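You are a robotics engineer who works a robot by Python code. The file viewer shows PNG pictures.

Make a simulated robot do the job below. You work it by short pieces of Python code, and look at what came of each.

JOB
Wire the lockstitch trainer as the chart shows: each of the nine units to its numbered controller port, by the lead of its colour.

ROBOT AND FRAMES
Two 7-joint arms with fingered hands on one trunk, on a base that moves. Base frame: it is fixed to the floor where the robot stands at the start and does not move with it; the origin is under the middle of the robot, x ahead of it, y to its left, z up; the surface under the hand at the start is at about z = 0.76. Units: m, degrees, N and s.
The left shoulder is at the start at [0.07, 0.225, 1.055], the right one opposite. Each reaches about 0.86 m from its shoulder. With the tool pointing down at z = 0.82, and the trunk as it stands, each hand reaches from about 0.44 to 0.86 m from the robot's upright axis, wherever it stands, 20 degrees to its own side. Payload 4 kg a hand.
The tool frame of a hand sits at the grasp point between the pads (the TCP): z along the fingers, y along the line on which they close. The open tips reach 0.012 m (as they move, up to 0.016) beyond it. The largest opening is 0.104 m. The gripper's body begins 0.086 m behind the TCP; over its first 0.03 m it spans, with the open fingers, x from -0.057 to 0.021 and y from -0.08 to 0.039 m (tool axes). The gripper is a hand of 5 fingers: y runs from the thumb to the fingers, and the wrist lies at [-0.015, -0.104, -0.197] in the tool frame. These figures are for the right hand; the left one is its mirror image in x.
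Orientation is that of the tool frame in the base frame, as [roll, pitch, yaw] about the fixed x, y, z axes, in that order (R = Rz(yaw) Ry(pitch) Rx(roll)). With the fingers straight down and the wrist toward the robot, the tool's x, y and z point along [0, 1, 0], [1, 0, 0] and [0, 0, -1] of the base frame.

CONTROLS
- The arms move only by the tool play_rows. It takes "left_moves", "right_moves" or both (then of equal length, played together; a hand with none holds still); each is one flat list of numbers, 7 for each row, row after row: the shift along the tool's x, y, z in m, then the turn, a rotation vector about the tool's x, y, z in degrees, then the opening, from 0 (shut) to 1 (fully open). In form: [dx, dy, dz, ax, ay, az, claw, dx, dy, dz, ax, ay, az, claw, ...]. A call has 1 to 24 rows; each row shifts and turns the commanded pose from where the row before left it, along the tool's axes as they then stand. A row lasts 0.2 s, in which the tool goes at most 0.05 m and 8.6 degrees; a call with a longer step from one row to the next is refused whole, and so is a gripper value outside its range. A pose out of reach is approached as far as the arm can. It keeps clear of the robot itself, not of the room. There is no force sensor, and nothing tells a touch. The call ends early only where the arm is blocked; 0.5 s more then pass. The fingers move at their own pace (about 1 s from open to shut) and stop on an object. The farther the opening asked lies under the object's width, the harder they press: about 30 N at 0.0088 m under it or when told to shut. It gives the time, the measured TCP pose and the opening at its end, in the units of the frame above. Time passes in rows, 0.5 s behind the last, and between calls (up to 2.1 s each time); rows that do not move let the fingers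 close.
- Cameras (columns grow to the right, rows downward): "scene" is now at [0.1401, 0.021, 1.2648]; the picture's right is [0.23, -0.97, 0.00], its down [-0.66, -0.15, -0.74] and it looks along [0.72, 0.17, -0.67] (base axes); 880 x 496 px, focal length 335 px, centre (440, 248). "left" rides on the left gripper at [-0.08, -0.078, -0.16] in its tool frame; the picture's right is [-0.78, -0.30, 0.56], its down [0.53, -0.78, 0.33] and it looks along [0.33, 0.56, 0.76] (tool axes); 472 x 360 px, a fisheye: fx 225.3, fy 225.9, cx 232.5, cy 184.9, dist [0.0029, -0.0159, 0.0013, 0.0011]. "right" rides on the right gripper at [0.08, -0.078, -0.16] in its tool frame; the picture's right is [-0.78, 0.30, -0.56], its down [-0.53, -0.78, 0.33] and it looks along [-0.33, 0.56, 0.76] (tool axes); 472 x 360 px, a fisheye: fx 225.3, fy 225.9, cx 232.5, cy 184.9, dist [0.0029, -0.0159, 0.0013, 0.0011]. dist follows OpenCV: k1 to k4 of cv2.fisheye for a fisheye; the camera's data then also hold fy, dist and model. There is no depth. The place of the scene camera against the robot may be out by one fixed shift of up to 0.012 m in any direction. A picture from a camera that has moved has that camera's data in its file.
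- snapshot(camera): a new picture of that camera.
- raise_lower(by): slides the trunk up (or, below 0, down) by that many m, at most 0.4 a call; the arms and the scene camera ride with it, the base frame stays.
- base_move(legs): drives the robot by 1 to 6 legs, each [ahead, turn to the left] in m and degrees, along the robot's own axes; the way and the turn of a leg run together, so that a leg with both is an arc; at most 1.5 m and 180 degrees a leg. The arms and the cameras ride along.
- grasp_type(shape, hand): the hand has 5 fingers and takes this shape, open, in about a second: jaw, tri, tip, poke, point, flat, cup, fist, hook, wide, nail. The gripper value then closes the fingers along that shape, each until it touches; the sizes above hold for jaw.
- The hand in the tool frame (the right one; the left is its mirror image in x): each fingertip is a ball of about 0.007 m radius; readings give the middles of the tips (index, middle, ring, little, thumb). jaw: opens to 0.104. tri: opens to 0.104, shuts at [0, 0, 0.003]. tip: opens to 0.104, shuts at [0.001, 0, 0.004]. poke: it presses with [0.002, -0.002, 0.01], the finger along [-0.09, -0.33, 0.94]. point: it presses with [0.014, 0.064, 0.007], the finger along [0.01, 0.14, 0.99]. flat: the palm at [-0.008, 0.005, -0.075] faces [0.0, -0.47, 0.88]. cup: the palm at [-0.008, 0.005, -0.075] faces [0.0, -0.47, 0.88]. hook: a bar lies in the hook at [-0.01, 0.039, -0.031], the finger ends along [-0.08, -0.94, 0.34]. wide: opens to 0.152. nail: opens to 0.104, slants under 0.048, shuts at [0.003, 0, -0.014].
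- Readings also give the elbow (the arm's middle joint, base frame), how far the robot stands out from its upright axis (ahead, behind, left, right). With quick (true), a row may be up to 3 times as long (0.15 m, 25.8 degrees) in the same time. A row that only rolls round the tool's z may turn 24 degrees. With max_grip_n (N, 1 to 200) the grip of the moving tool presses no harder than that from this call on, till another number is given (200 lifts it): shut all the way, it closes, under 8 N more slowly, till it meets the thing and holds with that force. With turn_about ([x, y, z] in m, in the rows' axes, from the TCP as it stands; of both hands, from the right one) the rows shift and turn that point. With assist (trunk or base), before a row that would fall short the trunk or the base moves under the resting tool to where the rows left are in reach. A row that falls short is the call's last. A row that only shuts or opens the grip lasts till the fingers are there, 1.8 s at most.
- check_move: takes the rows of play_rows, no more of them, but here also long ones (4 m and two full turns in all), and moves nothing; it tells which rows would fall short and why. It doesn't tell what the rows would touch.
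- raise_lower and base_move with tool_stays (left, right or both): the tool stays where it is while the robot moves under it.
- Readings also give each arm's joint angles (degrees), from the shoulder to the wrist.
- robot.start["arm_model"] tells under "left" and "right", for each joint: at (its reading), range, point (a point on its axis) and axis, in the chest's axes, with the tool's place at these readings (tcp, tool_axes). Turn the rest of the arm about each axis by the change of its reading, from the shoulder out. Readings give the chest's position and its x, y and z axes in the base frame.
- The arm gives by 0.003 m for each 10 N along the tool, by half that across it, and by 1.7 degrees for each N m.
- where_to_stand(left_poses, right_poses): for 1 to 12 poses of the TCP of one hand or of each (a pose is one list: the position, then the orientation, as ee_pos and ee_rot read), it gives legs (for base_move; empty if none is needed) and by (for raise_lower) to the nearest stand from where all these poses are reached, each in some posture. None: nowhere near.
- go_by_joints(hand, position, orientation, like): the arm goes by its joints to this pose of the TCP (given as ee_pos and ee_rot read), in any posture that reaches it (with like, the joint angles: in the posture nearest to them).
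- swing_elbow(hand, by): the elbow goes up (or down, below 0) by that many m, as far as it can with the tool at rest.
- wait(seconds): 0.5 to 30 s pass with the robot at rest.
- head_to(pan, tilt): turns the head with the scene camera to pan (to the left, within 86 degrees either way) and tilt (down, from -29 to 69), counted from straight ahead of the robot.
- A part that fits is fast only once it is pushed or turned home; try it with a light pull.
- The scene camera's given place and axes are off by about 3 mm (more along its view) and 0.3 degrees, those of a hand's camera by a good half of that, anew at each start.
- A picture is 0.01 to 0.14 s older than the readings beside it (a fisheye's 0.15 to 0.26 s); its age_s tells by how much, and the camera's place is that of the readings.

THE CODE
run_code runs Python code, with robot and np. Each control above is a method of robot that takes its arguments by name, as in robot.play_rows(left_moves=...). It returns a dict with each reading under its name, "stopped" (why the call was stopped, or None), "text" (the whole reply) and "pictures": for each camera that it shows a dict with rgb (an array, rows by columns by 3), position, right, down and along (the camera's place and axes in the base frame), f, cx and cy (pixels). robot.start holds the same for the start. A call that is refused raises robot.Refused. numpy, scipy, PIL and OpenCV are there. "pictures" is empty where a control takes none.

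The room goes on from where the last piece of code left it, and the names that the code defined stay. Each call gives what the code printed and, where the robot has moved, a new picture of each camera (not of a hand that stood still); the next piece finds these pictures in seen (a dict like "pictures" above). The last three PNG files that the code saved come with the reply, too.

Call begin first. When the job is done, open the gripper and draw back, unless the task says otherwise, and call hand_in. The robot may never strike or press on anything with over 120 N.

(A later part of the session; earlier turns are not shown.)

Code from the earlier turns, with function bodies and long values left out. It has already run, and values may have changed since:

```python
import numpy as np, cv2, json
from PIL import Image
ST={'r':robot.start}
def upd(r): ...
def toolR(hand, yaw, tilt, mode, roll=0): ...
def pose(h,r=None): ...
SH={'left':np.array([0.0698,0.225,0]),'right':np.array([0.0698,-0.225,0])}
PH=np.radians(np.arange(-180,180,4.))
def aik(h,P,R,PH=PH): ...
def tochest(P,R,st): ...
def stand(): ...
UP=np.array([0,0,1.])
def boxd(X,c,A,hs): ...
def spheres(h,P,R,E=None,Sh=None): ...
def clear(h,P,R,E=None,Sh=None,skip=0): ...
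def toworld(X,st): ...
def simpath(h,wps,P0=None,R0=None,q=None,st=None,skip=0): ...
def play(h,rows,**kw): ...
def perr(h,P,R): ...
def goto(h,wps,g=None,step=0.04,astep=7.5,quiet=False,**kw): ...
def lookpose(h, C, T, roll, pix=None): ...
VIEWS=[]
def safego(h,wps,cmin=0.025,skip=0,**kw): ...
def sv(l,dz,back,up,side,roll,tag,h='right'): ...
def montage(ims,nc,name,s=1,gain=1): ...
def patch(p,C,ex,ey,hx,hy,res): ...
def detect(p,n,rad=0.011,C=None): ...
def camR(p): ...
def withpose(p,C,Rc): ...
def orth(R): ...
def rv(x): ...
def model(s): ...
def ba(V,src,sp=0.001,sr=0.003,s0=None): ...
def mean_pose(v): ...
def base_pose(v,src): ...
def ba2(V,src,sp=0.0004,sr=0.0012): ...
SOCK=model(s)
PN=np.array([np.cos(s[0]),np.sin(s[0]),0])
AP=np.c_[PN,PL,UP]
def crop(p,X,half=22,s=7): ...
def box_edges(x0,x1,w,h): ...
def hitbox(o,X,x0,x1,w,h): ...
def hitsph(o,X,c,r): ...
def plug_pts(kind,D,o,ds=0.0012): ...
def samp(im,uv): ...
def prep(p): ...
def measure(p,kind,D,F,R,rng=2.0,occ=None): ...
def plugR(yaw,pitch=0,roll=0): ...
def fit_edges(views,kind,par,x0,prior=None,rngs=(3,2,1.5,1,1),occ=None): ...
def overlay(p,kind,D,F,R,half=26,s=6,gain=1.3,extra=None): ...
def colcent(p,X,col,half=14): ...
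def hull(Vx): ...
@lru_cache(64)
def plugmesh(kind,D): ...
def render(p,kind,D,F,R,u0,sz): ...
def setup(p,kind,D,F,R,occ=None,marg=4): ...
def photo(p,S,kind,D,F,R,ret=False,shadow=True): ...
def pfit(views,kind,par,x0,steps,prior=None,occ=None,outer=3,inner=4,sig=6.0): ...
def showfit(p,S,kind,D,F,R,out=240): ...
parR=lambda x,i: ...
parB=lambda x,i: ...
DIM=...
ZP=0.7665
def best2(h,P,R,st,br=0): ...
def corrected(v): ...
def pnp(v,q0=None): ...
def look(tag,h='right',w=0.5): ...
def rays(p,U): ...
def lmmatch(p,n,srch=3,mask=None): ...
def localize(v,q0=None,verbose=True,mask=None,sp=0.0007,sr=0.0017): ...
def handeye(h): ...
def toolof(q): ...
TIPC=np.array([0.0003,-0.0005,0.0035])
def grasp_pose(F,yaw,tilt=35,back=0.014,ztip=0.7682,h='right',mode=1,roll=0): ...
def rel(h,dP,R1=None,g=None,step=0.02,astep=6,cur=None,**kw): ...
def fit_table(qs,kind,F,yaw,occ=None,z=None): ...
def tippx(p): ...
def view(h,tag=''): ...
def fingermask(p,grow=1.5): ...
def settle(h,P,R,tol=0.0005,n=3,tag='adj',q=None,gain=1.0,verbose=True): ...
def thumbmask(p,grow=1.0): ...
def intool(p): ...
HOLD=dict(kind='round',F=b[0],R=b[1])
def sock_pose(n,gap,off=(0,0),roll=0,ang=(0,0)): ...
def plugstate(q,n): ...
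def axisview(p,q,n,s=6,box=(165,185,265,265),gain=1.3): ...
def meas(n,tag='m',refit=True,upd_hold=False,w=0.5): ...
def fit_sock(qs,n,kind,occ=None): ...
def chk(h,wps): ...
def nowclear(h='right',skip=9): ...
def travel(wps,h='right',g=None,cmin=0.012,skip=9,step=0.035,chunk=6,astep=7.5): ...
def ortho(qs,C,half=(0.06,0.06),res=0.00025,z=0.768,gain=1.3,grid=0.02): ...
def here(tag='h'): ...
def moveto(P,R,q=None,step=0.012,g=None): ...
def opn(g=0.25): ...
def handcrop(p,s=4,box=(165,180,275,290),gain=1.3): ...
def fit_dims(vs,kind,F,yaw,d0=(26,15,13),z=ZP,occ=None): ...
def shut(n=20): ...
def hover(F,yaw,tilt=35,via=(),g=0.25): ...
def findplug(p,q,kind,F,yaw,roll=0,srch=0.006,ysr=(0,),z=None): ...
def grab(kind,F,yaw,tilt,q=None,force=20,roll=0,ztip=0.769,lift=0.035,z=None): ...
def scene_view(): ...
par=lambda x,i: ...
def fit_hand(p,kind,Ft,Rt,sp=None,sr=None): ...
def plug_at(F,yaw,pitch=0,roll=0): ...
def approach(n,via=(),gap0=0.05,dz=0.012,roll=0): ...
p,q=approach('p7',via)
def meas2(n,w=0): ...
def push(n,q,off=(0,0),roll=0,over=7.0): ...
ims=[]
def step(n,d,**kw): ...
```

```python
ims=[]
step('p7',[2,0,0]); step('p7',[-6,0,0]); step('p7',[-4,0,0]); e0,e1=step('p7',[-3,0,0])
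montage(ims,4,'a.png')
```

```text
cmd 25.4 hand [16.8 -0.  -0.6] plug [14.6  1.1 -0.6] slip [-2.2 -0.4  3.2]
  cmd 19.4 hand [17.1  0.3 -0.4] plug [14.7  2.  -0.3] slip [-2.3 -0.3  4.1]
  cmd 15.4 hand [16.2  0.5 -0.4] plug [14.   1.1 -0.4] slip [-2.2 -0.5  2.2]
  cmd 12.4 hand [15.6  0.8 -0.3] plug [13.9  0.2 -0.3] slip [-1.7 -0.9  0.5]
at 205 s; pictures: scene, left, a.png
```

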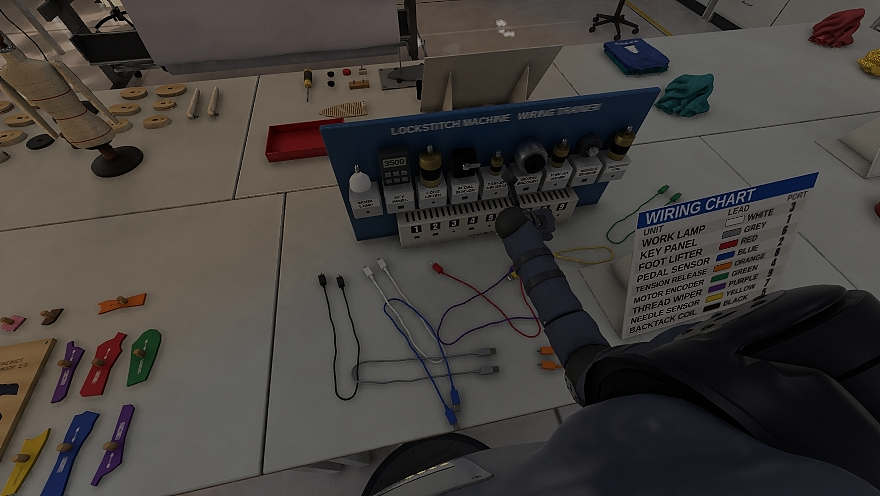

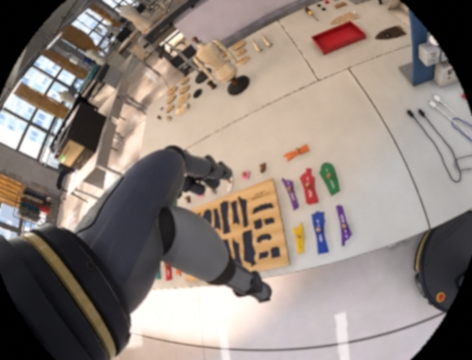

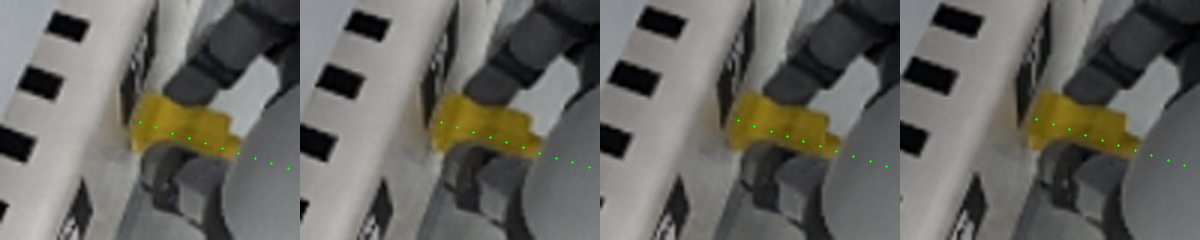

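```python
def release(n,neutral=0.002):
    if neutral: rel('right',PN*neutral)
    opn(0.24); upd(robot.wait(seconds=0.5))
    rel('right',-PN*0.010+UP*0.02,step=0.01)
    rel('right',-PN*0.045+UP*0.01,step=0.025)
    p,q=here('after_'+n)
    x,ims=fit_sock([q],n,HOLD['kind'],[fingermask(p)])
    Image.fromarray(np.hstack([np.clip(crop(q,SOCK[n]-PN*0.015,48,5)*1.25,0,255).astype(np.uint8),ims[0]])).save('a.png'); return p,q
p,q=release('p7',0.003); print(stand())
```

```text
seated p7 body front in/left/up [ 0.5 -0.3 -0.2] ang [ 1.3 -3.6  2.6] rms 2.68
(0.2017, 0.3094, np.float64(18.143245290677253), 1.298)
at 210 s; pictures: scene, right, a.png
```

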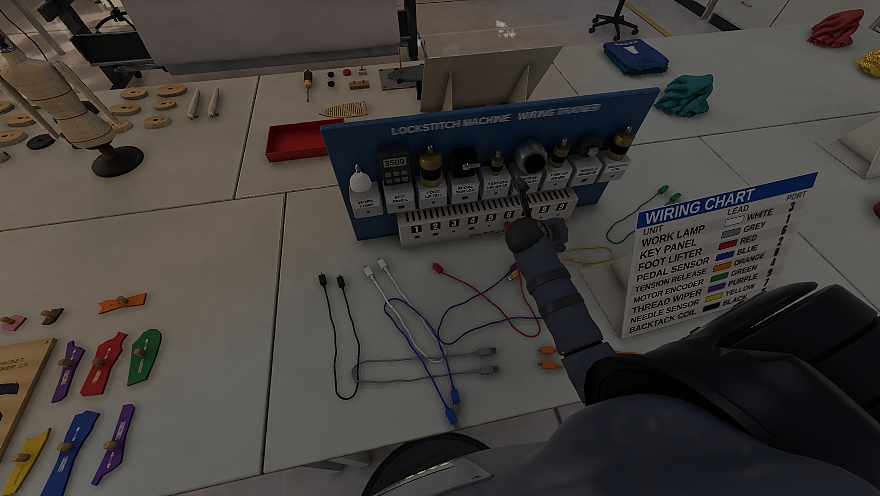

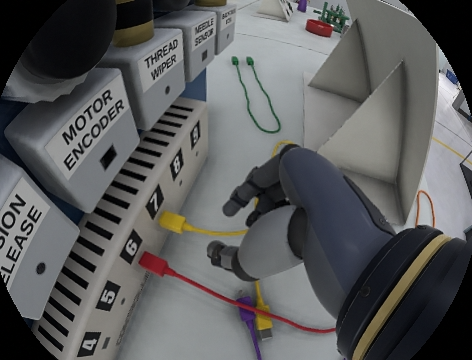

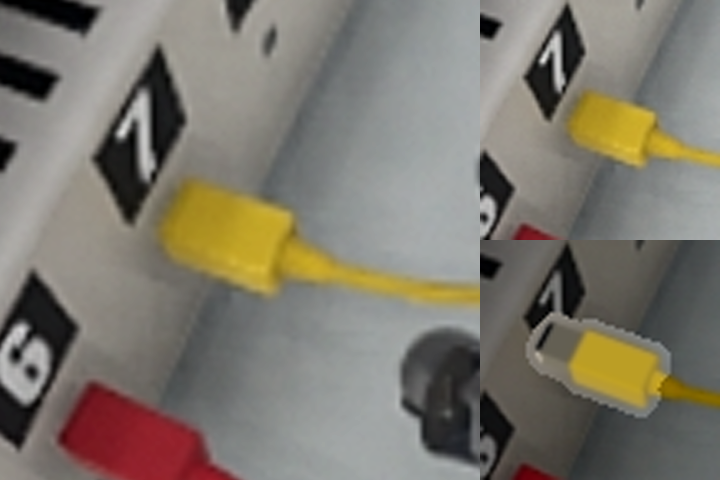

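```python
travel([(np.array([0.74,0.02,0.87]),toolR('right',5,35,1)),(np.array([0.67,0.04,0.87]),toolR('right',0,22,1))])
p,q=here('top'); qs=[q]
travel([(np.array([0.70,0.06,0.84]),toolR('right',-45,25,1))]); p,q=here('top'); qs.append(q)
Image.fromarray(ortho(qs[:1],[0.76,-0.05],(0.14,0.25),0.0005,grid=0.05)).save('a.png')
montage([ortho([q],[0.745,0.065],(0.05,0.05),0.0002) for q in qs],2,'b.png')
```

```text
travel err [ 0.2 -1.2 -0.2] [-0.  -0.1 -0. ] q [-15, 13, 2, 121, -29, -100, 111] clear (0.108, 'chart', 10)
 travel err [-0.9 -0.6 -1.8] [-0.1  0.1  0.2] q [9, -2, 8, 92, -46, -115, 140] clear (0.073, 'units', 13)
at 215 s; pictures: scene, right, a.png, b.png
```

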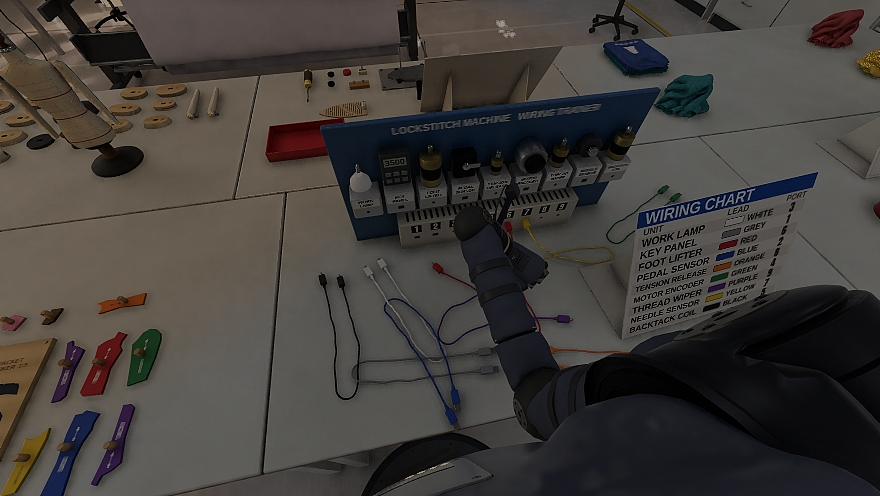

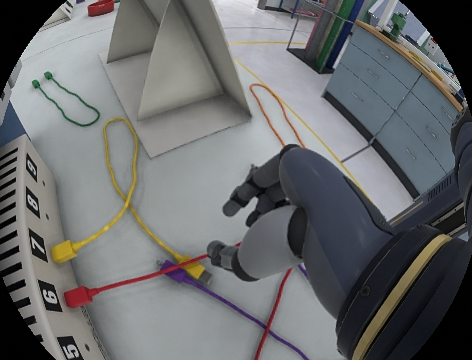

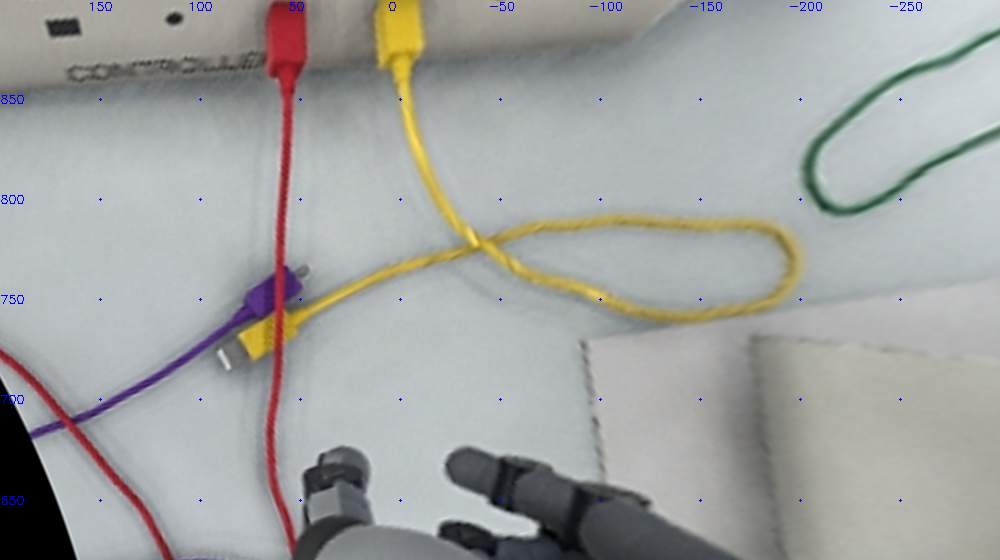

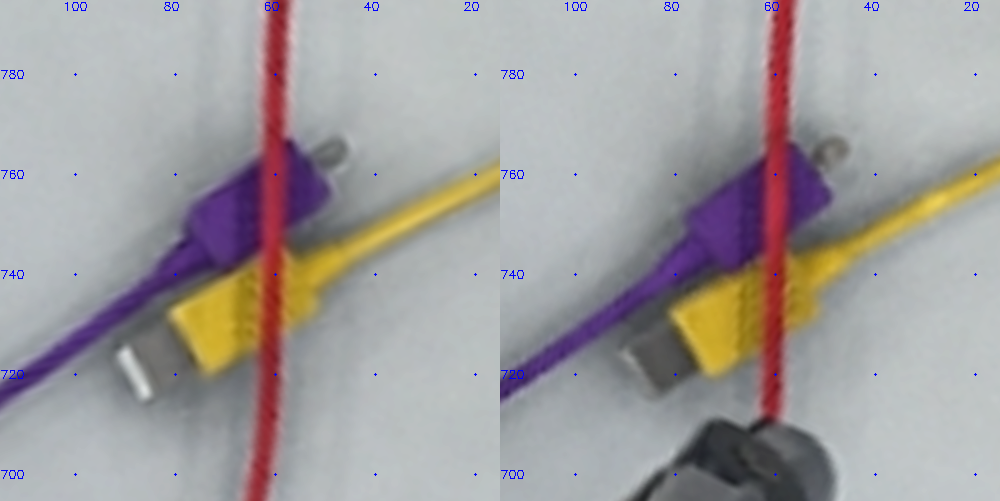

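```python
def tip_pose(c,yaw,tilt):
    R=toolR('right',yaw,tilt,1); return np.array(c,float)-R@TIPC,R
travel([(np.array([0.68,0.12,0.85]),toolR('right',20,20,1)),tip_pose([0.685,0.175,0.80],105,5)],g=0.12)
p,q=here('top')
Image.fromarray(ortho([q],[0.68,0.2],(0.07,0.09),0.00025,z=0.762)).save('a.png')
```

```text
travel err [ 0.8 -1.5  0.9] [ 0.1 -0.1 -0.5] q [-6, 51, -30, 112, 12, -48, 54] clear (0.098, 'table', 9)
at 222 s; pictures: scene, right, a.png
```

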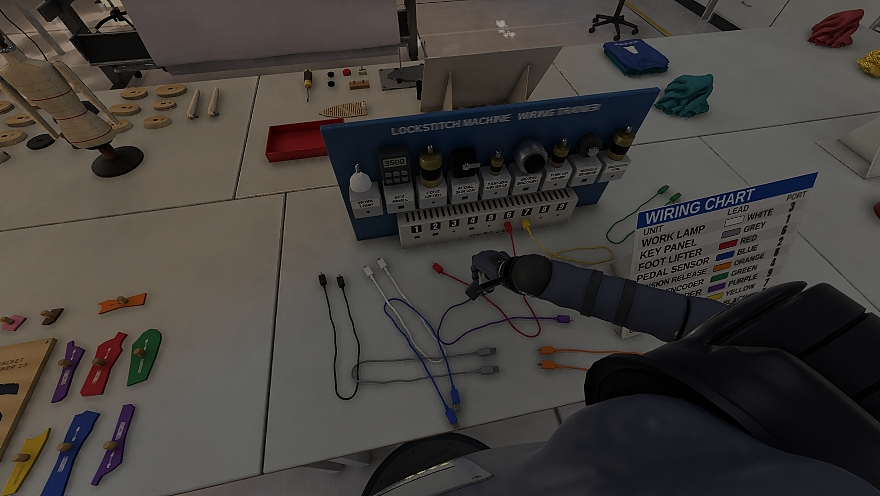

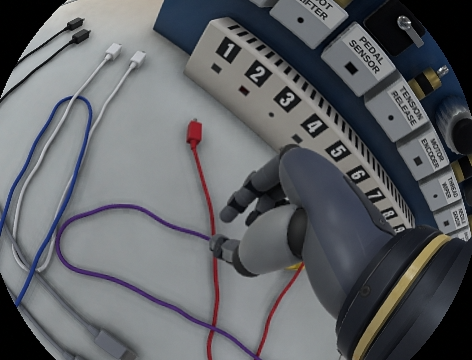

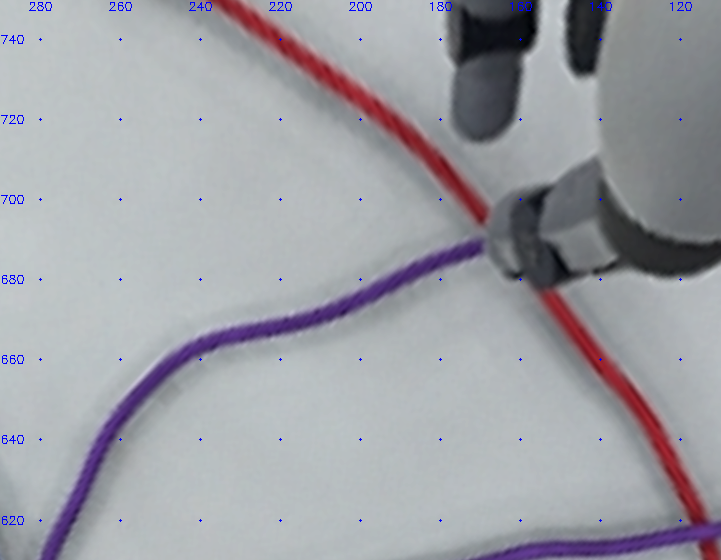

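```python
P,R=tip_pose([0.678,0.194,0.768],113,0)
moveto(P+UP*0.012,R,q); p,q=here(); moveto(P,R,q,0.006); p,q=here(); ims=[handcrop(p)]; print((toolof(q)[0]-P)*1000)
shut(12); p,q=here(); ims.append(handcrop(p))
rel('right',np.array([0.004,0.05,0.003]),step=0.008); p,q=here(); ims.append(handcrop(p))
montage(ims,3,'a.png',0.8)
```

```text
[-0.0227 -0.3957  0.3291]
 shut w 0.0002 tips [0.0041 0.0028 0.0041] [-0.0002 -0.0025  0.0021]
at 229 s; pictures: scene, right, a.png
```

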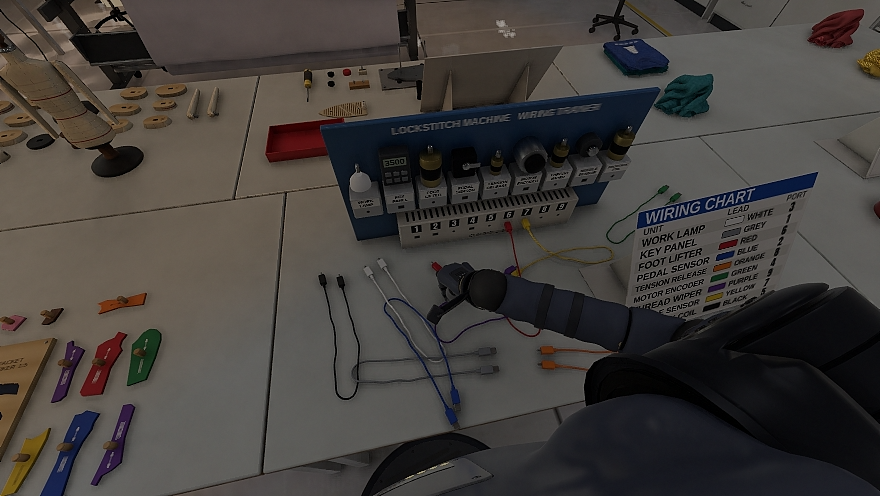

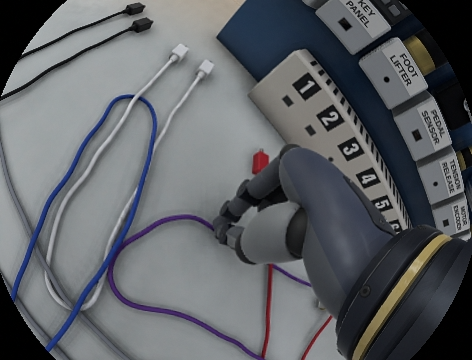

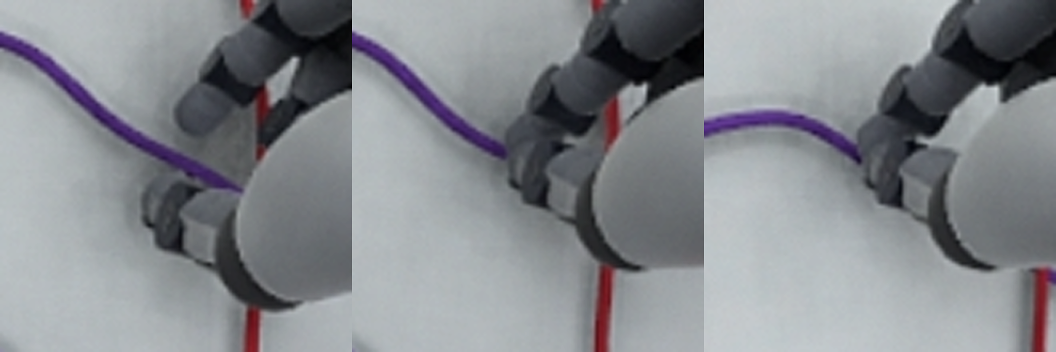

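```python
opn(0.15); rel('right',UP*0.04,step=0.013)
travel([(np.array([0.68,0.13,0.84]),toolR('right',40,20,1)),(np.array([0.69,0.10,0.83]),toolR('right',-15,25,1))],g=0.25); p,q=here('top')
Image.fromarray(ortho([q],[0.745,0.09],(0.06,0.08),0.00022)).save('a.png')
```

```text
travel err [-2.1  1.9 -0.4] [-0.1  0.2  0.2] q [-4, 4, -6, 104, -41, -105, 129] clear (0.103, 'table', 9)
at 239 s; pictures: scene, right, a.png
```

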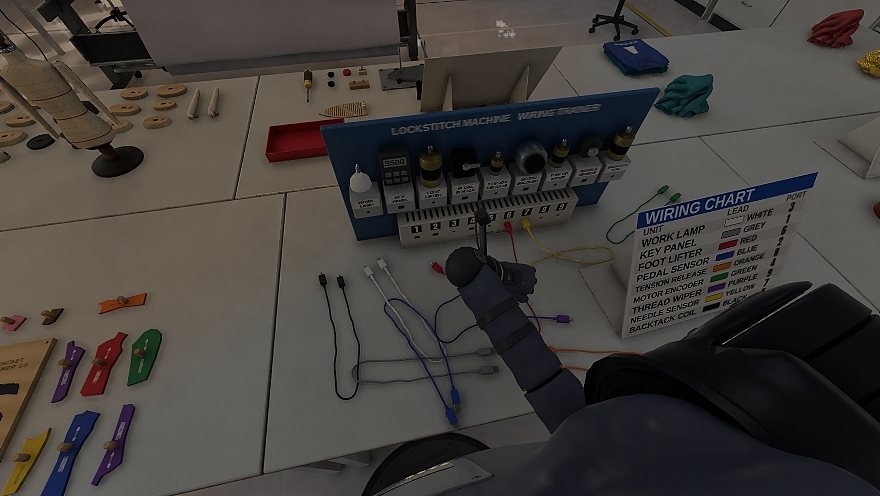

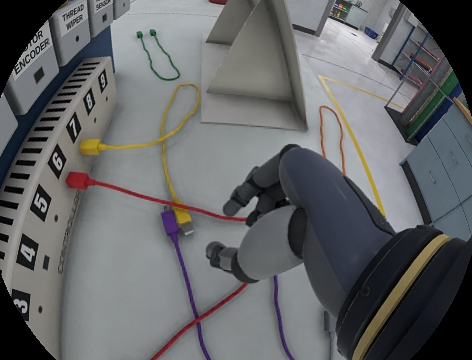

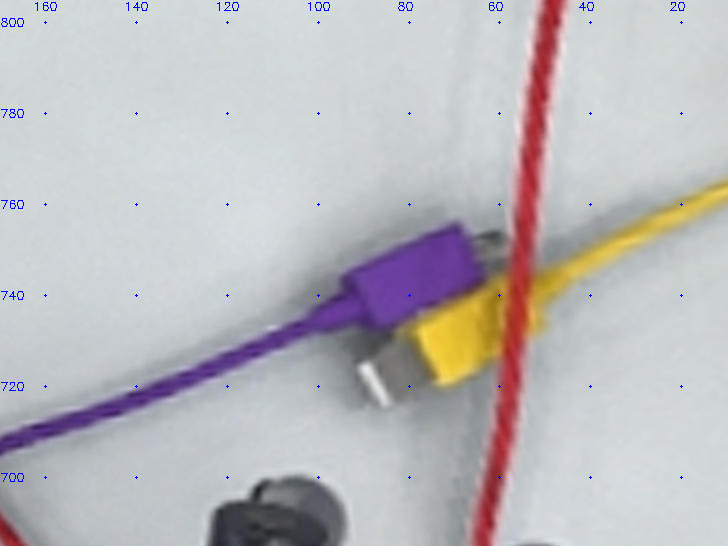

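```python
P,R=tip_pose([0.7345,0.1025,0.7682],113,0)
travel([(np.array([0.70,0.11,0.83]),toolR('right',45,15,1)),(P+UP*0.025,R)],g=0.10)
p,q=here(); moveto(P+UP*0.01,R,q); p,q=here(); moveto(P,R,q,0.005); p,q=here(); ims=[handcrop(p)]; print((toolof(q)[0]-P)*1000)
shut(12); p,q=here(); ims.append(handcrop(p))
P2,R2=tip_pose([0.775,0.125,0.7685],135,0)
moveto(P2,R2,q,0.008); p,q=here(); ims.append(handcrop(p))
montage(ims,3,'a.png',0.8)
```

```text
travel err [0.4 1.2 0. ] [ 0.2  0.1 -0.1] q [0, 60, -34, 101, 27, -35, 40] clear (0.076, 'chart', 16)
[-0.5702 -0.1196  0.2563]
 shut w 0.0 tips [0.0014 0.0059 0.0047] [ 0.     -0.0087  0.0037]
at 253 s; pictures: scene, right, a.png
```

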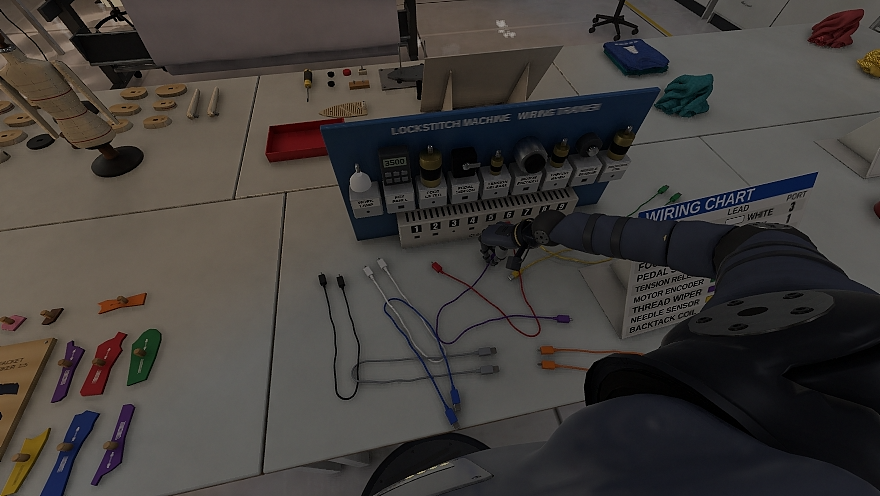

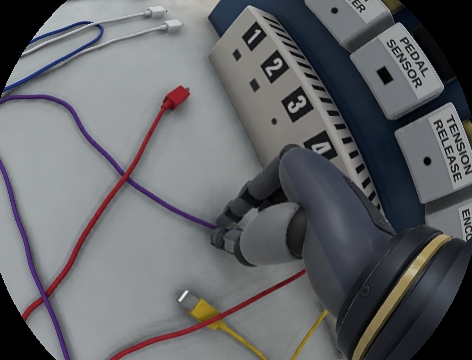

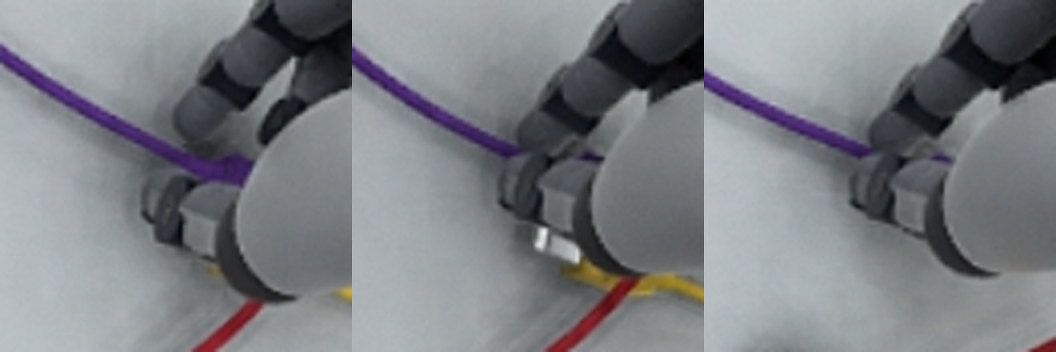

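```python
opn(0.05); opn(0.15); rel('right',UP*0.04,step=0.013)
travel([tip_pose([0.73,0.13,0.84],90,5),(np.array([0.71,0.13,0.84]),toolR('right',35,20,1)),(np.array([0.73,0.12,0.82]),toolR('right',-20,30,1))],g=0.25); p,q=here('top')
Image.fromarray(ortho([q],[0.775,0.10],(0.06,0.08),0.00022)).save('a.png')
```

```text
travel err [ 1.9 -1.2 -1.2] [0.1 0.3 0. ] q [6, 10, -16, 92, -34, -108, 144] clear (0.079, 'units', 13)
at 264 s; pictures: scene, right, a.png
```

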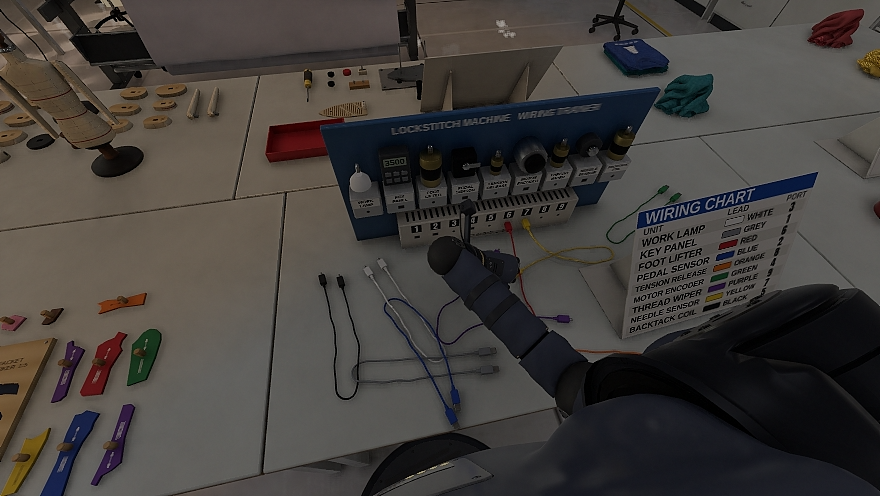

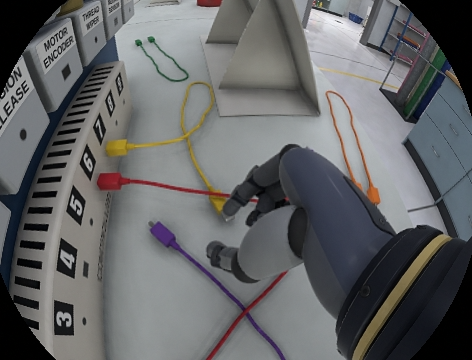

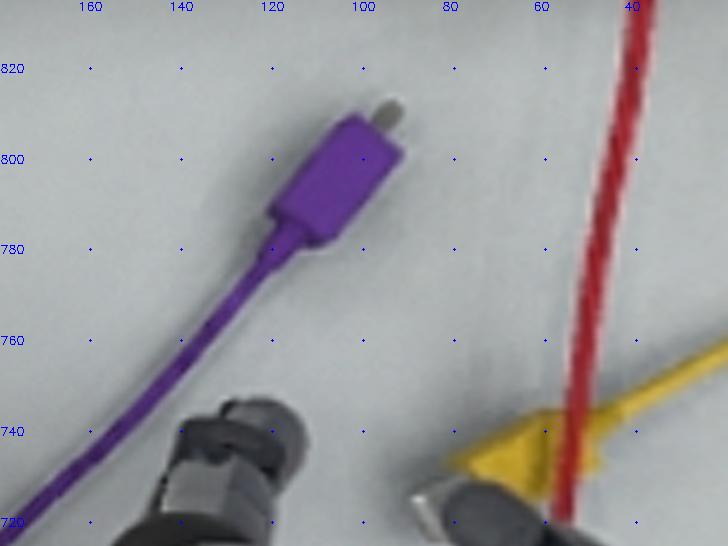

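```python
F,yaw,im=findplug(p,q,'round',np.array([0.8055,0.098,ZP]),-39,srch=0.003)
for tilt in (33,36,39):
    P,R=grasp_pose(F,yaw,tilt,ztip=0.769); print(tilt,simpath('right',[(P+UP*0.025,R),(P,R)],skip=9))
chk('right',[(P+UP*0.025,R),(P,R)])
Image.fromarray(im).save('a.png')
```

```text
plug [805.   98.2 -39.7] sd [0.13 0.16 0.37] rms 0.86
33 {'ok': np.True_, 'margin': 8, 'jump': 11, 'clear': (0.001, 'units', 13), 'q': array([  24.,    3.,   -8.,   56.,  -36., -102.,  163.])}
36 {'ok': np.True_, 'margin': 7, 'jump': 12, 'clear': (0.008, 'units', 13), 'q': array([  23.,    1.,   -5.,   55.,  -42., -100.,  165.])}
39 {'ok': np.True_, 'margin': 6, 'jump': 12, 'clear': (0.015, 'units', 13), 'q': array([ 23.,  -1.,  -2.,  55., -48., -98., 166.])}
check: every row is in reach
right
at 264 s; pictures: scene, a.png
```

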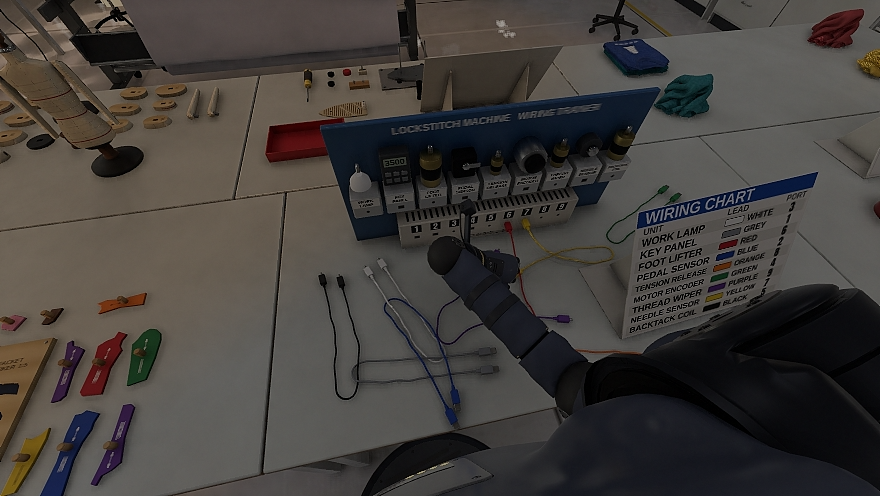

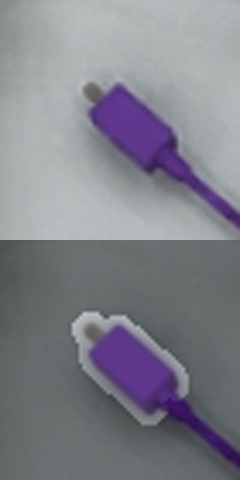

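```python
_travel=travel
CMIN=[0.008]
def travel(wps,**kw):
    kw['cmin']=min(kw.get('cmin',1),CMIN[0]); return _travel(wps,**kw)
o=grab('round',F,yaw,37,force=25,lift=0.02)
```

```text
travel err [-0.  -1.4  0.6] [ 0.2 -0.1  0.2] q [22, 3, -9, 60, -39, -103, 165] clear (0.011, 'units', 13)
 plug [804.7  98.4 -40.4] sd [0.11 0.13 0.43] rms 1.47
 off [-0.9  0.6  0.6]
 shut w 0.0121 tips [0.001  0.0132 0.0033] [ 0.0008 -0.0104  0.0027]
 closed [803.8  96.9 -39. ] 1.73 tcp z off 0.5
 in hand d [-0.1 -0.5 -0.   0.3  0.   2.3] sd [0.1 0.1 0.1 0.6 0.5 0.4] rms 2.21
 hold F [10.5  1.1 15.1]
at 272 s; pictures: scene, right, a.png
```

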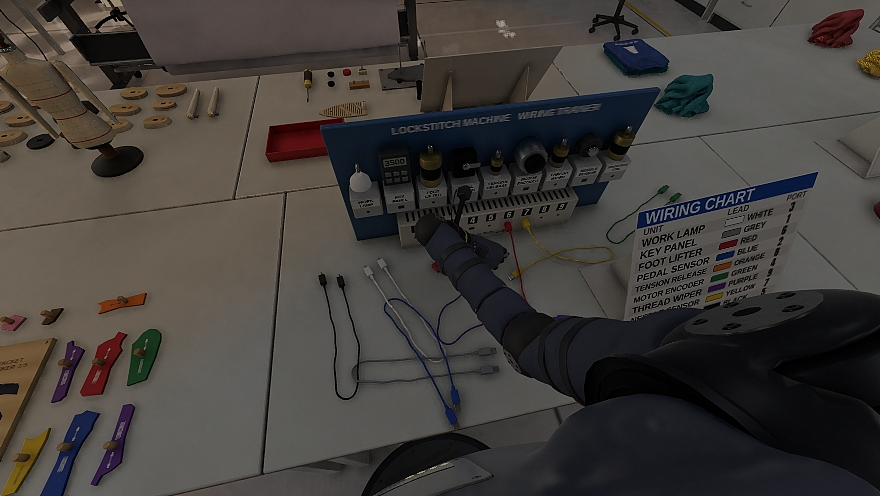

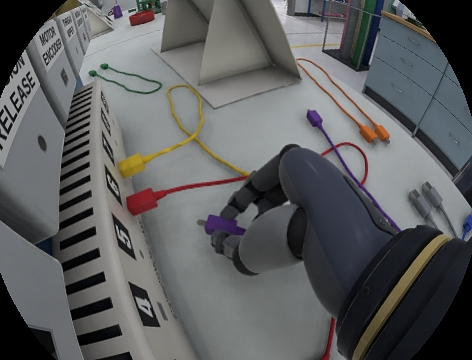

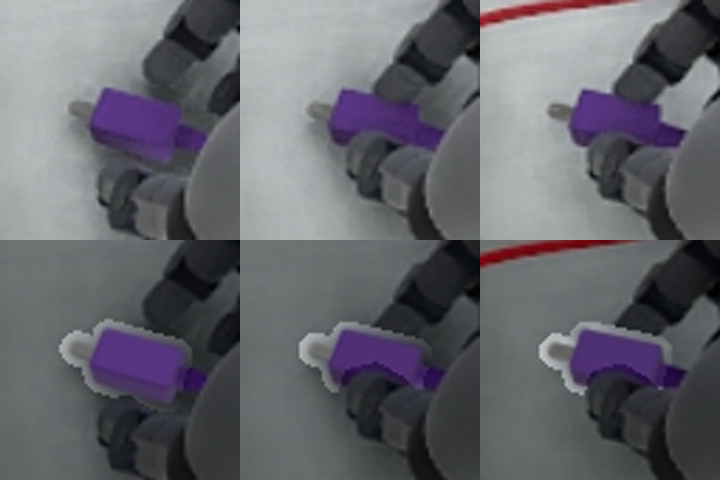

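```python
via=[plug_at([0.785,0.11,0.805],-25),plug_at([0.79,0.09,0.835],-15),plug_at([0.80,-0.04,0.835],-5)]
print(simpath('right',via+[sock_pose('p9',0.05),sock_pose('p9',-0.01)],skip=9))
p,q=approach('p9',via,gap0=0.04)
```

```text
{'ok': np.True_, 'margin': 11, 'jump': 9, 'clear': (0.023, 'units', 13), 'q': array([  4.,  27.,   4.,  77., -21., -63., 125.])}
 travel err [ 1.7 -1.   1.9] [-0.2 -0.1  0.2] q [-1, 32, 0, 83, -18, -65, 131] clear (0.047, 'units', 13)
 in hand d [ 1.5  0.4 -0.   0.1 -0.1 -0.1] sd [0.1 0.1 0.1 0.6 0.6 0.5] rms 2.19
 tip in/left/up [-12.5  -1.3   1.1] yaw/pitch/roll [-0.  -0.  -0.1]
at 277 s; pictures: scene, right, a.png
```

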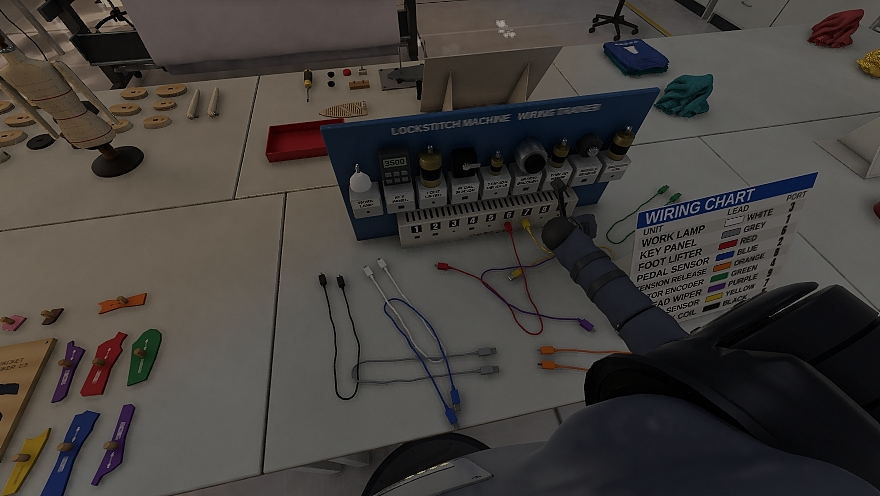

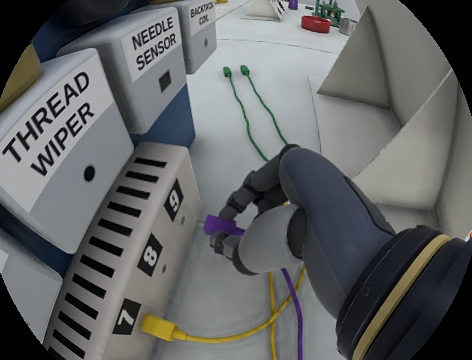

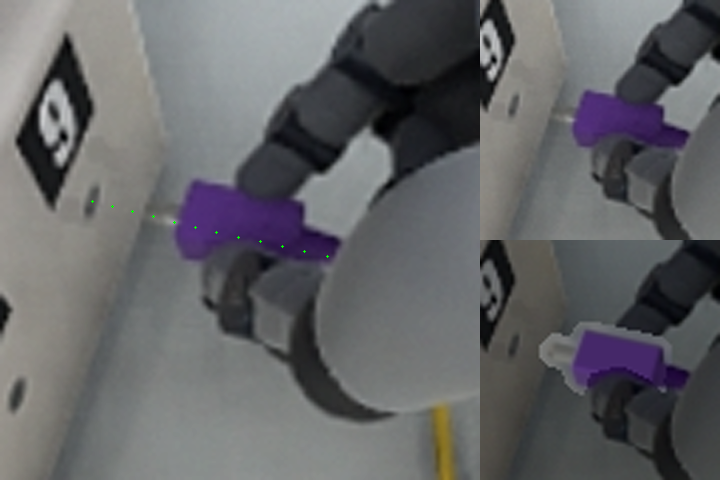

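```python
def insert(n,q,off=(0,0),roll=0):
    NL=DIM[HOLD['kind']][3]
    q=settle('right',*sock_pose(n,0.0035,off,roll),q=q,tol=0.0007,n=3,verbose=False,gain=0.9); e,a=plugstate(q,n); c=e[0]; ims=[axisview(VIEWS[-1],q,n,3)]; last=c; ok=False; e0=e; log=[]
    for k in range(16):
        st=3.5 if last<NL-2 else 2.2
        cor=np.clip((np.array(off)*1000-e0[1:])*0.6,-0.8,0.8)
        rel('right',AP@np.r_[st,cor]/1000,step=0.0015); c+=st
        p,q,e0,e1,x,rms=meas2(n); ims.append(axisview(p,q,n,3)); log.append('%.0f:%.1f/%.1f(%.1f,%.1f)'%(c,e0[0],e1[0],e0[1],e0[2]))
        if e1[0]<3.0 and c>7.5: print('BLOCKED at face'); break
        if e1[0]>NL-0.3 and c-e0[0]>5 and e1[0]-last<0.7: ok=True; break
        if c-e0[0]>11 or x[0]<-5: print('STALL'); break
        last=e1[0]
    print(' cmd:hand/plug(left,up)',' '.join(log),'slip',np.round(x,1))
    HOLD['c']=c; d0=e1[0]
    if ok:
        back=c-e0[0]+3.5; rel('right',-PN*back/1000,step=0.002); HOLD['c']-=back
        p,q,e0,e1,x,rms=meas2(n,0.5); ims.append(axisview(p,q,n,3)); print(' pull: cmd %.1f hand %.1f plug %.1f (was %.1f)'%(HOLD['c'],e0[0],e1[0],d0))
        ok=e1[0]>d0-1.3 and e1[0]>NL-0.8; HOLD['neutral']=(e0[0]-HOLD['c'])/1000
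    montage(ims[:1]+ims[1:][-4:],5,'b.png',0.8); return ok
ok=insert('p9',q); print(ok)
if ok: p,q=release('p9',HOLD['neutral'])
```

```text
tip in/left/up [-4.  -0.3 -0.1] yaw/pitch/roll [-0.   0.  -0.1]
 cmd:hand/plug(left,up) -1:-1.2/-0.3(-0.9,-0.3) 3:2.1/1.8(-0.6,0.0) 6:3.7/2.7(-0.6,0.2) 10:6.2/4.8(-0.2,-0.1) 13:7.7/6.7(-0.2,0.1) 17:11.6/10.9(-0.4,0.2) 19:12.1/10.9(-0.6,0.1) slip [-1.2 -0.2 -2.3]
 pull: cmd 8.6 hand 9.7 plug 10.4 (was 10.9)
True
 seated p9 body front in/left/up [-0.2  0.6 -0. ] ang [-2.9 -0.2  2.6] rms 1.79
at 295 s; pictures: scene, right, b.png, a.png
```

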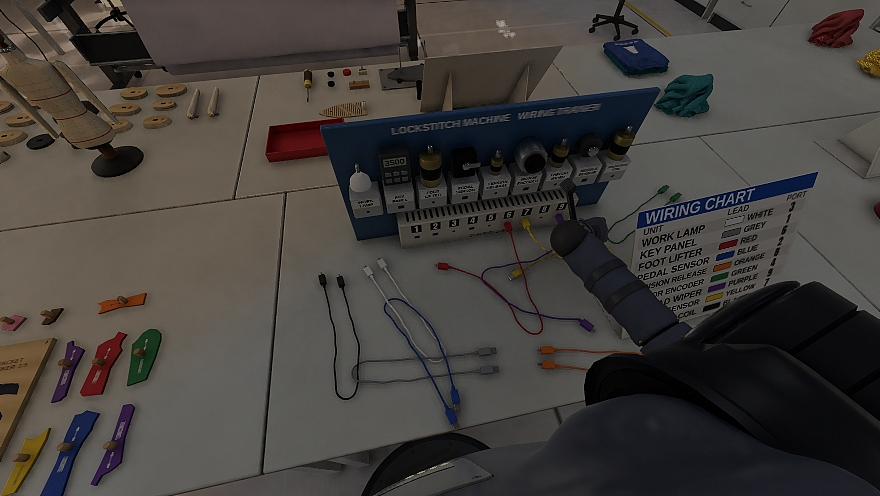

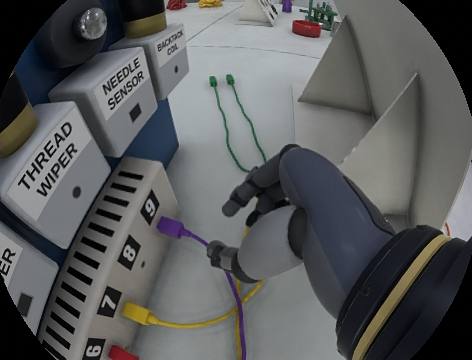

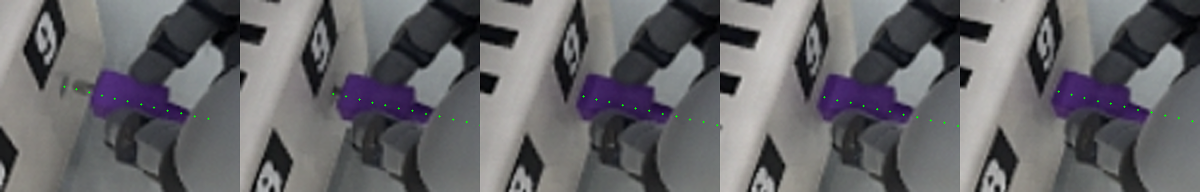

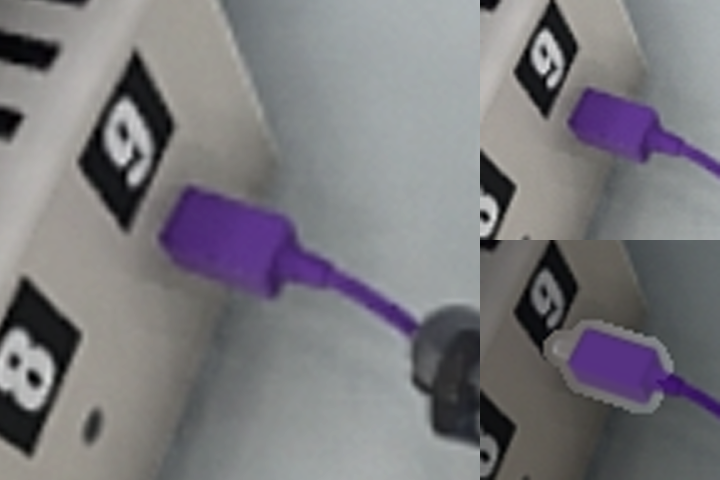

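```python
for yaw_,tilt in ((-15,28),(-25,28),(-25,22)):
    P,R=tip_pose([0.823,-0.206,0.768],yaw_,tilt); w=[(P+UP*0.06+[-0.02,0.06,0],R),(P+UP*0.03,R),(P,R)]; print(yaw_,tilt,simpath('right',w,skip=9))
P,R=tip_pose([0.823,-0.206,0.768],-22,26)
travel([(P+UP*0.06+[-0.02,0.07,0],R),(P+UP*0.03+[-0.01,0.025,0],R)],g=0.12,chunk=2,step=0.025)
p,q=here('top')
Image.fromarray(ortho([q],[0.82,-0.22],(0.06,0.08),0.00022,z=0.762)).save('a.png')
```

```text
-15 28 {'ok': np.True_, 'margin': 32, 'jump': 9, 'clear': (-0.021, 'chart', 16), 'q': array([  8.,  37.,   2.,  58., -10., -65., 129.])}
-25 28 {'ok': np.True_, 'margin': 27, 'jump': 9, 'clear': (-0.006, 'chart', 16), 'q': array([ 15.,  30.,  11.,  53., -21., -70., 130.])}
-25 22 {'ok': np.True_, 'margin': 23, 'jump': 10, 'clear': (-0.016, 'chart', 16), 'q': array([ 19.,  33.,   6.,  48., -14., -73., 127.])}
Traceback (most recent call last):
  File "code67", line 5, in <module>
    travel([(P+UP*0.06+[-0.02,0.07,0],R),(P+UP*0.03+[-0.01,0.025,0],R)],g=0.12,chunk=2,step=0.025)
    ~~~~~~^^^^^^^^^^^^^^^^^^^^^^^^^^^^^^^^^^^^^^^^^^^^^^^^^^^^^^^^^^^^^^^^^^^^^^^^^^^^^^^^^^^^^^^^
  File "code64", line 5, in travel
    kw['cmin']=min(kw.get('cmin',1),CMIN[0]); return _travel(wps,**kw)
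                                                     ~~~~~~~^^^^^^^^^^
  File "code41", line 12, in travel
    if c[0]<0.006: raise RuntimeError('close: %s'%(c,))
                   ^^^^^^^^^^^^^^^^^^^^^^^^^^^^^^^^^^^^
RuntimeError: close: (0.002, 'chart', 16)
at 299 s; pictures: scene, right
```

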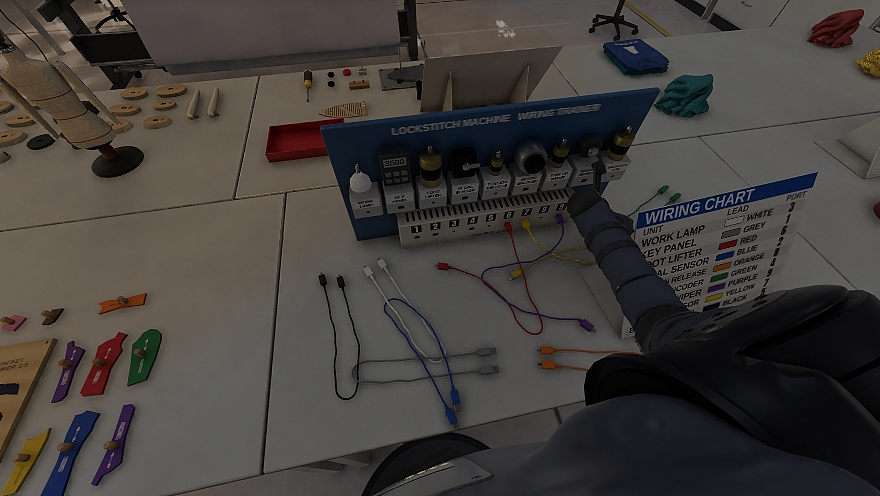

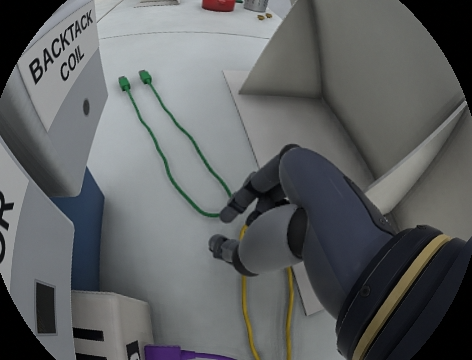

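```python
def elbows(P,R,st=None,h='right',k=3):
    st=st or stand(); Q,M,El,W=aik(h,*tochest(P,R,st))
    for i in range(0,len(PH),k):
        if M[i,0]>3:
            E=toworld(El[i],st); print('  E',np.round(E,3),'m',round(M[i,0]),np.round(Q[i,0]).astype(int).tolist(),clear(h,P,R,E,toworld(SH[h],st),9))
print(ST['r']['right_elbow'],ST['r']['right_joint angles'],pose('right')[0])
elbows(*pose('right')); print()
P,R=tip_pose([0.828,-0.209,0.768],-30,32); elbows(P,R)
p,q=here('top')
Image.fromarray(ortho([q],[0.82,-0.22],(0.06,0.08),0.00022,z=0.762)).save('a.png')
```

```text
[0.4538, -0.0396, 1.0283] [8.6, 33.3, 6.7, 67.2, -12.6, -79.5, 128.6] [ 0.8121 -0.18    0.8029]
  E [0.638 0.163 1.17 ] m 21 [69, 6, 126, 67, -134, -15, 104] (0.009, 'units', 13)
  E [0.623 0.176 1.143] m 26 [63, 3, 117, 67, -112, -20, 91] (0.009, 'units', 13)
  E [0.605 0.183 1.116] m 23 [57, 0, 107, 67, -98, -27, 87] (0.009, 'units', 13)
  E [0.584 0.183 1.09 ] m 22 [51, -1, 97, 67, -88, -34, 86] (0.009, 'units', 13)
  E [0.563 0.177 1.065] m 22 [45, -1, 86, 67, -79, -40, 88] (0.009, 'units', 13)
  E [0.541 0.165 1.043] m 23 [38, 0, 76, 67, -71, -47, 90] (0.009, 'units', 13)
  E [0.52  0.146 1.025] m 25 [32, 2, 66, 67, -63, -53, 94] (0.009, 'units', 13)
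  E [0.501 0.123 1.012] m 28 [27, 5, 56, 67, -56, -59, 98] (0.009, 'units', 13)
  E [0.484 0.096 1.004] m 32 [22, 9, 47, 67, -48, -64, 102] (0.009, 'units', 13)
  E [0.47  0.066 1.001] m 37 [17, 14, 37, 67, -40, -69, 108] (0.009, 'units', 13)
  E [0.46  0.034 1.004] m 42 [14, 19, 28, 67, -32, -73, 114] (0.009, 'units', 13)
  E [0.454 0.003 1.012] m 39 [11, 25, 19, 67, -24, -76, 120] (0.009, 'units', 13)
  E [ 0.452 -0.028  1.025] m 37 [9, 31, 10, 67, -15, -78, 126] (0.006, 'chart', 16)
  E [ 0.456 -0.055  1.043] m 35 [9, 38, 0, 67, -7, -80, 133] (-0.003, 'chart', 16)
  E [ 0.463 -0.079  1.065] m 32 [9, 44, -11, 67, 2, -80, 140] (-0.011, 'chart', 16)
  E [ 0.475 -0.098  1.09 ] m 25 [12, 50, -23, 67, 11, -79, 147] (-0.018, 'chart', 16)
  E [ 0.49  -0.112  1.116] m 18 [17, 56, -37, 67, 19, -78, 154] (-0.023, 'chart', 16)
  E [ 0.508 -0.119  1.143] m 12 [26, 60, -55, 67, 28, -75, 160] (-0.026, 'chart', 16)
  E [ 0.528 -0.119  1.17 ] m 6 [38, 63, -76, 67, 36, -71, 166] (-0.025, 'chart', 16)

  E [0.613 0.127 1.117] m 22 [57, 10, 119, 48, -142, -25, 132] (0.003, 'units', 13)
  E [0.6   0.132 1.099] m 32 [53, 9, 108, 48, -125, -29, 124] (0.003, 'units', 13)
  E [0.585 0.133 1.081] m 30 [48, 7, 98, 48, -110, -33, 120] (0.003, 'units', 13)
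  E [0.569 0.129 1.064] m 30 [43, 7, 88, 48, -97, -38, 118] (0.003, 'units', 13)
  E [0.553 0.121 1.049] m 31 [39, 8, 77, 48, -86, -43, 118] (0.003, 'units', 13)
  E [0.537 0.108 1.036] m 32 [34, 9, 67, 48, -76, -48, 119] (0.003, 'units', 13)
  E [0.523 0.092 1.027] m 35 [30, 12, 57, 48, -67, -53, 121] (0.003, 'units', 13)
  E [0.511 0.073 1.021] m 38 [26, 15, 46, 48, -57, -57, 124] (0.003, 'units', 13)
  E [0.501 0.052 1.019] m 41 [23, 18, 36, 48, -48, -61, 127] (0.003, 'units', 13)
  E [0.493 0.03  1.021] m 41 [20, 22, 26, 48, -39, -65, 131] (0.003, 'units', 13)
  E [0.489 0.007 1.027] m 36 [18, 27, 16, 48, -30, -68, 136] (0.003, 'units', 13)
  E [ 0.488 -0.014  1.036] m 31 [17, 31, 5, 48, -21, -70, 141] (0.003, 'units', 13)
  E [ 0.491 -0.034  1.049] m 26 [17, 36, -6, 48, -12, -71, 146] (-0.003, 'chart', 16)
  E [ 0.496 -0.051  1.064] m 21 [19, 41, -17, 48, -3, -72, 151] (-0.009, 'chart', 16)
  E [ 0.505 -0.065  1.081] m 16 [21, 45, -30, 48, 7, -72, 156] (-0.013, 'chart', 16)
  E [ 0.516 -0.075  1.099] m 10 [25, 49, -44, 48, 16, -71, 162] (-0.017, 'chart', 16)
  E [ 0.53  -0.08   1.117] m 5 [31, 52, -60, 48, 25, -69, 167] (-0.019, 'chart', 17)
at 299 s; pictures: scene, a.png
```

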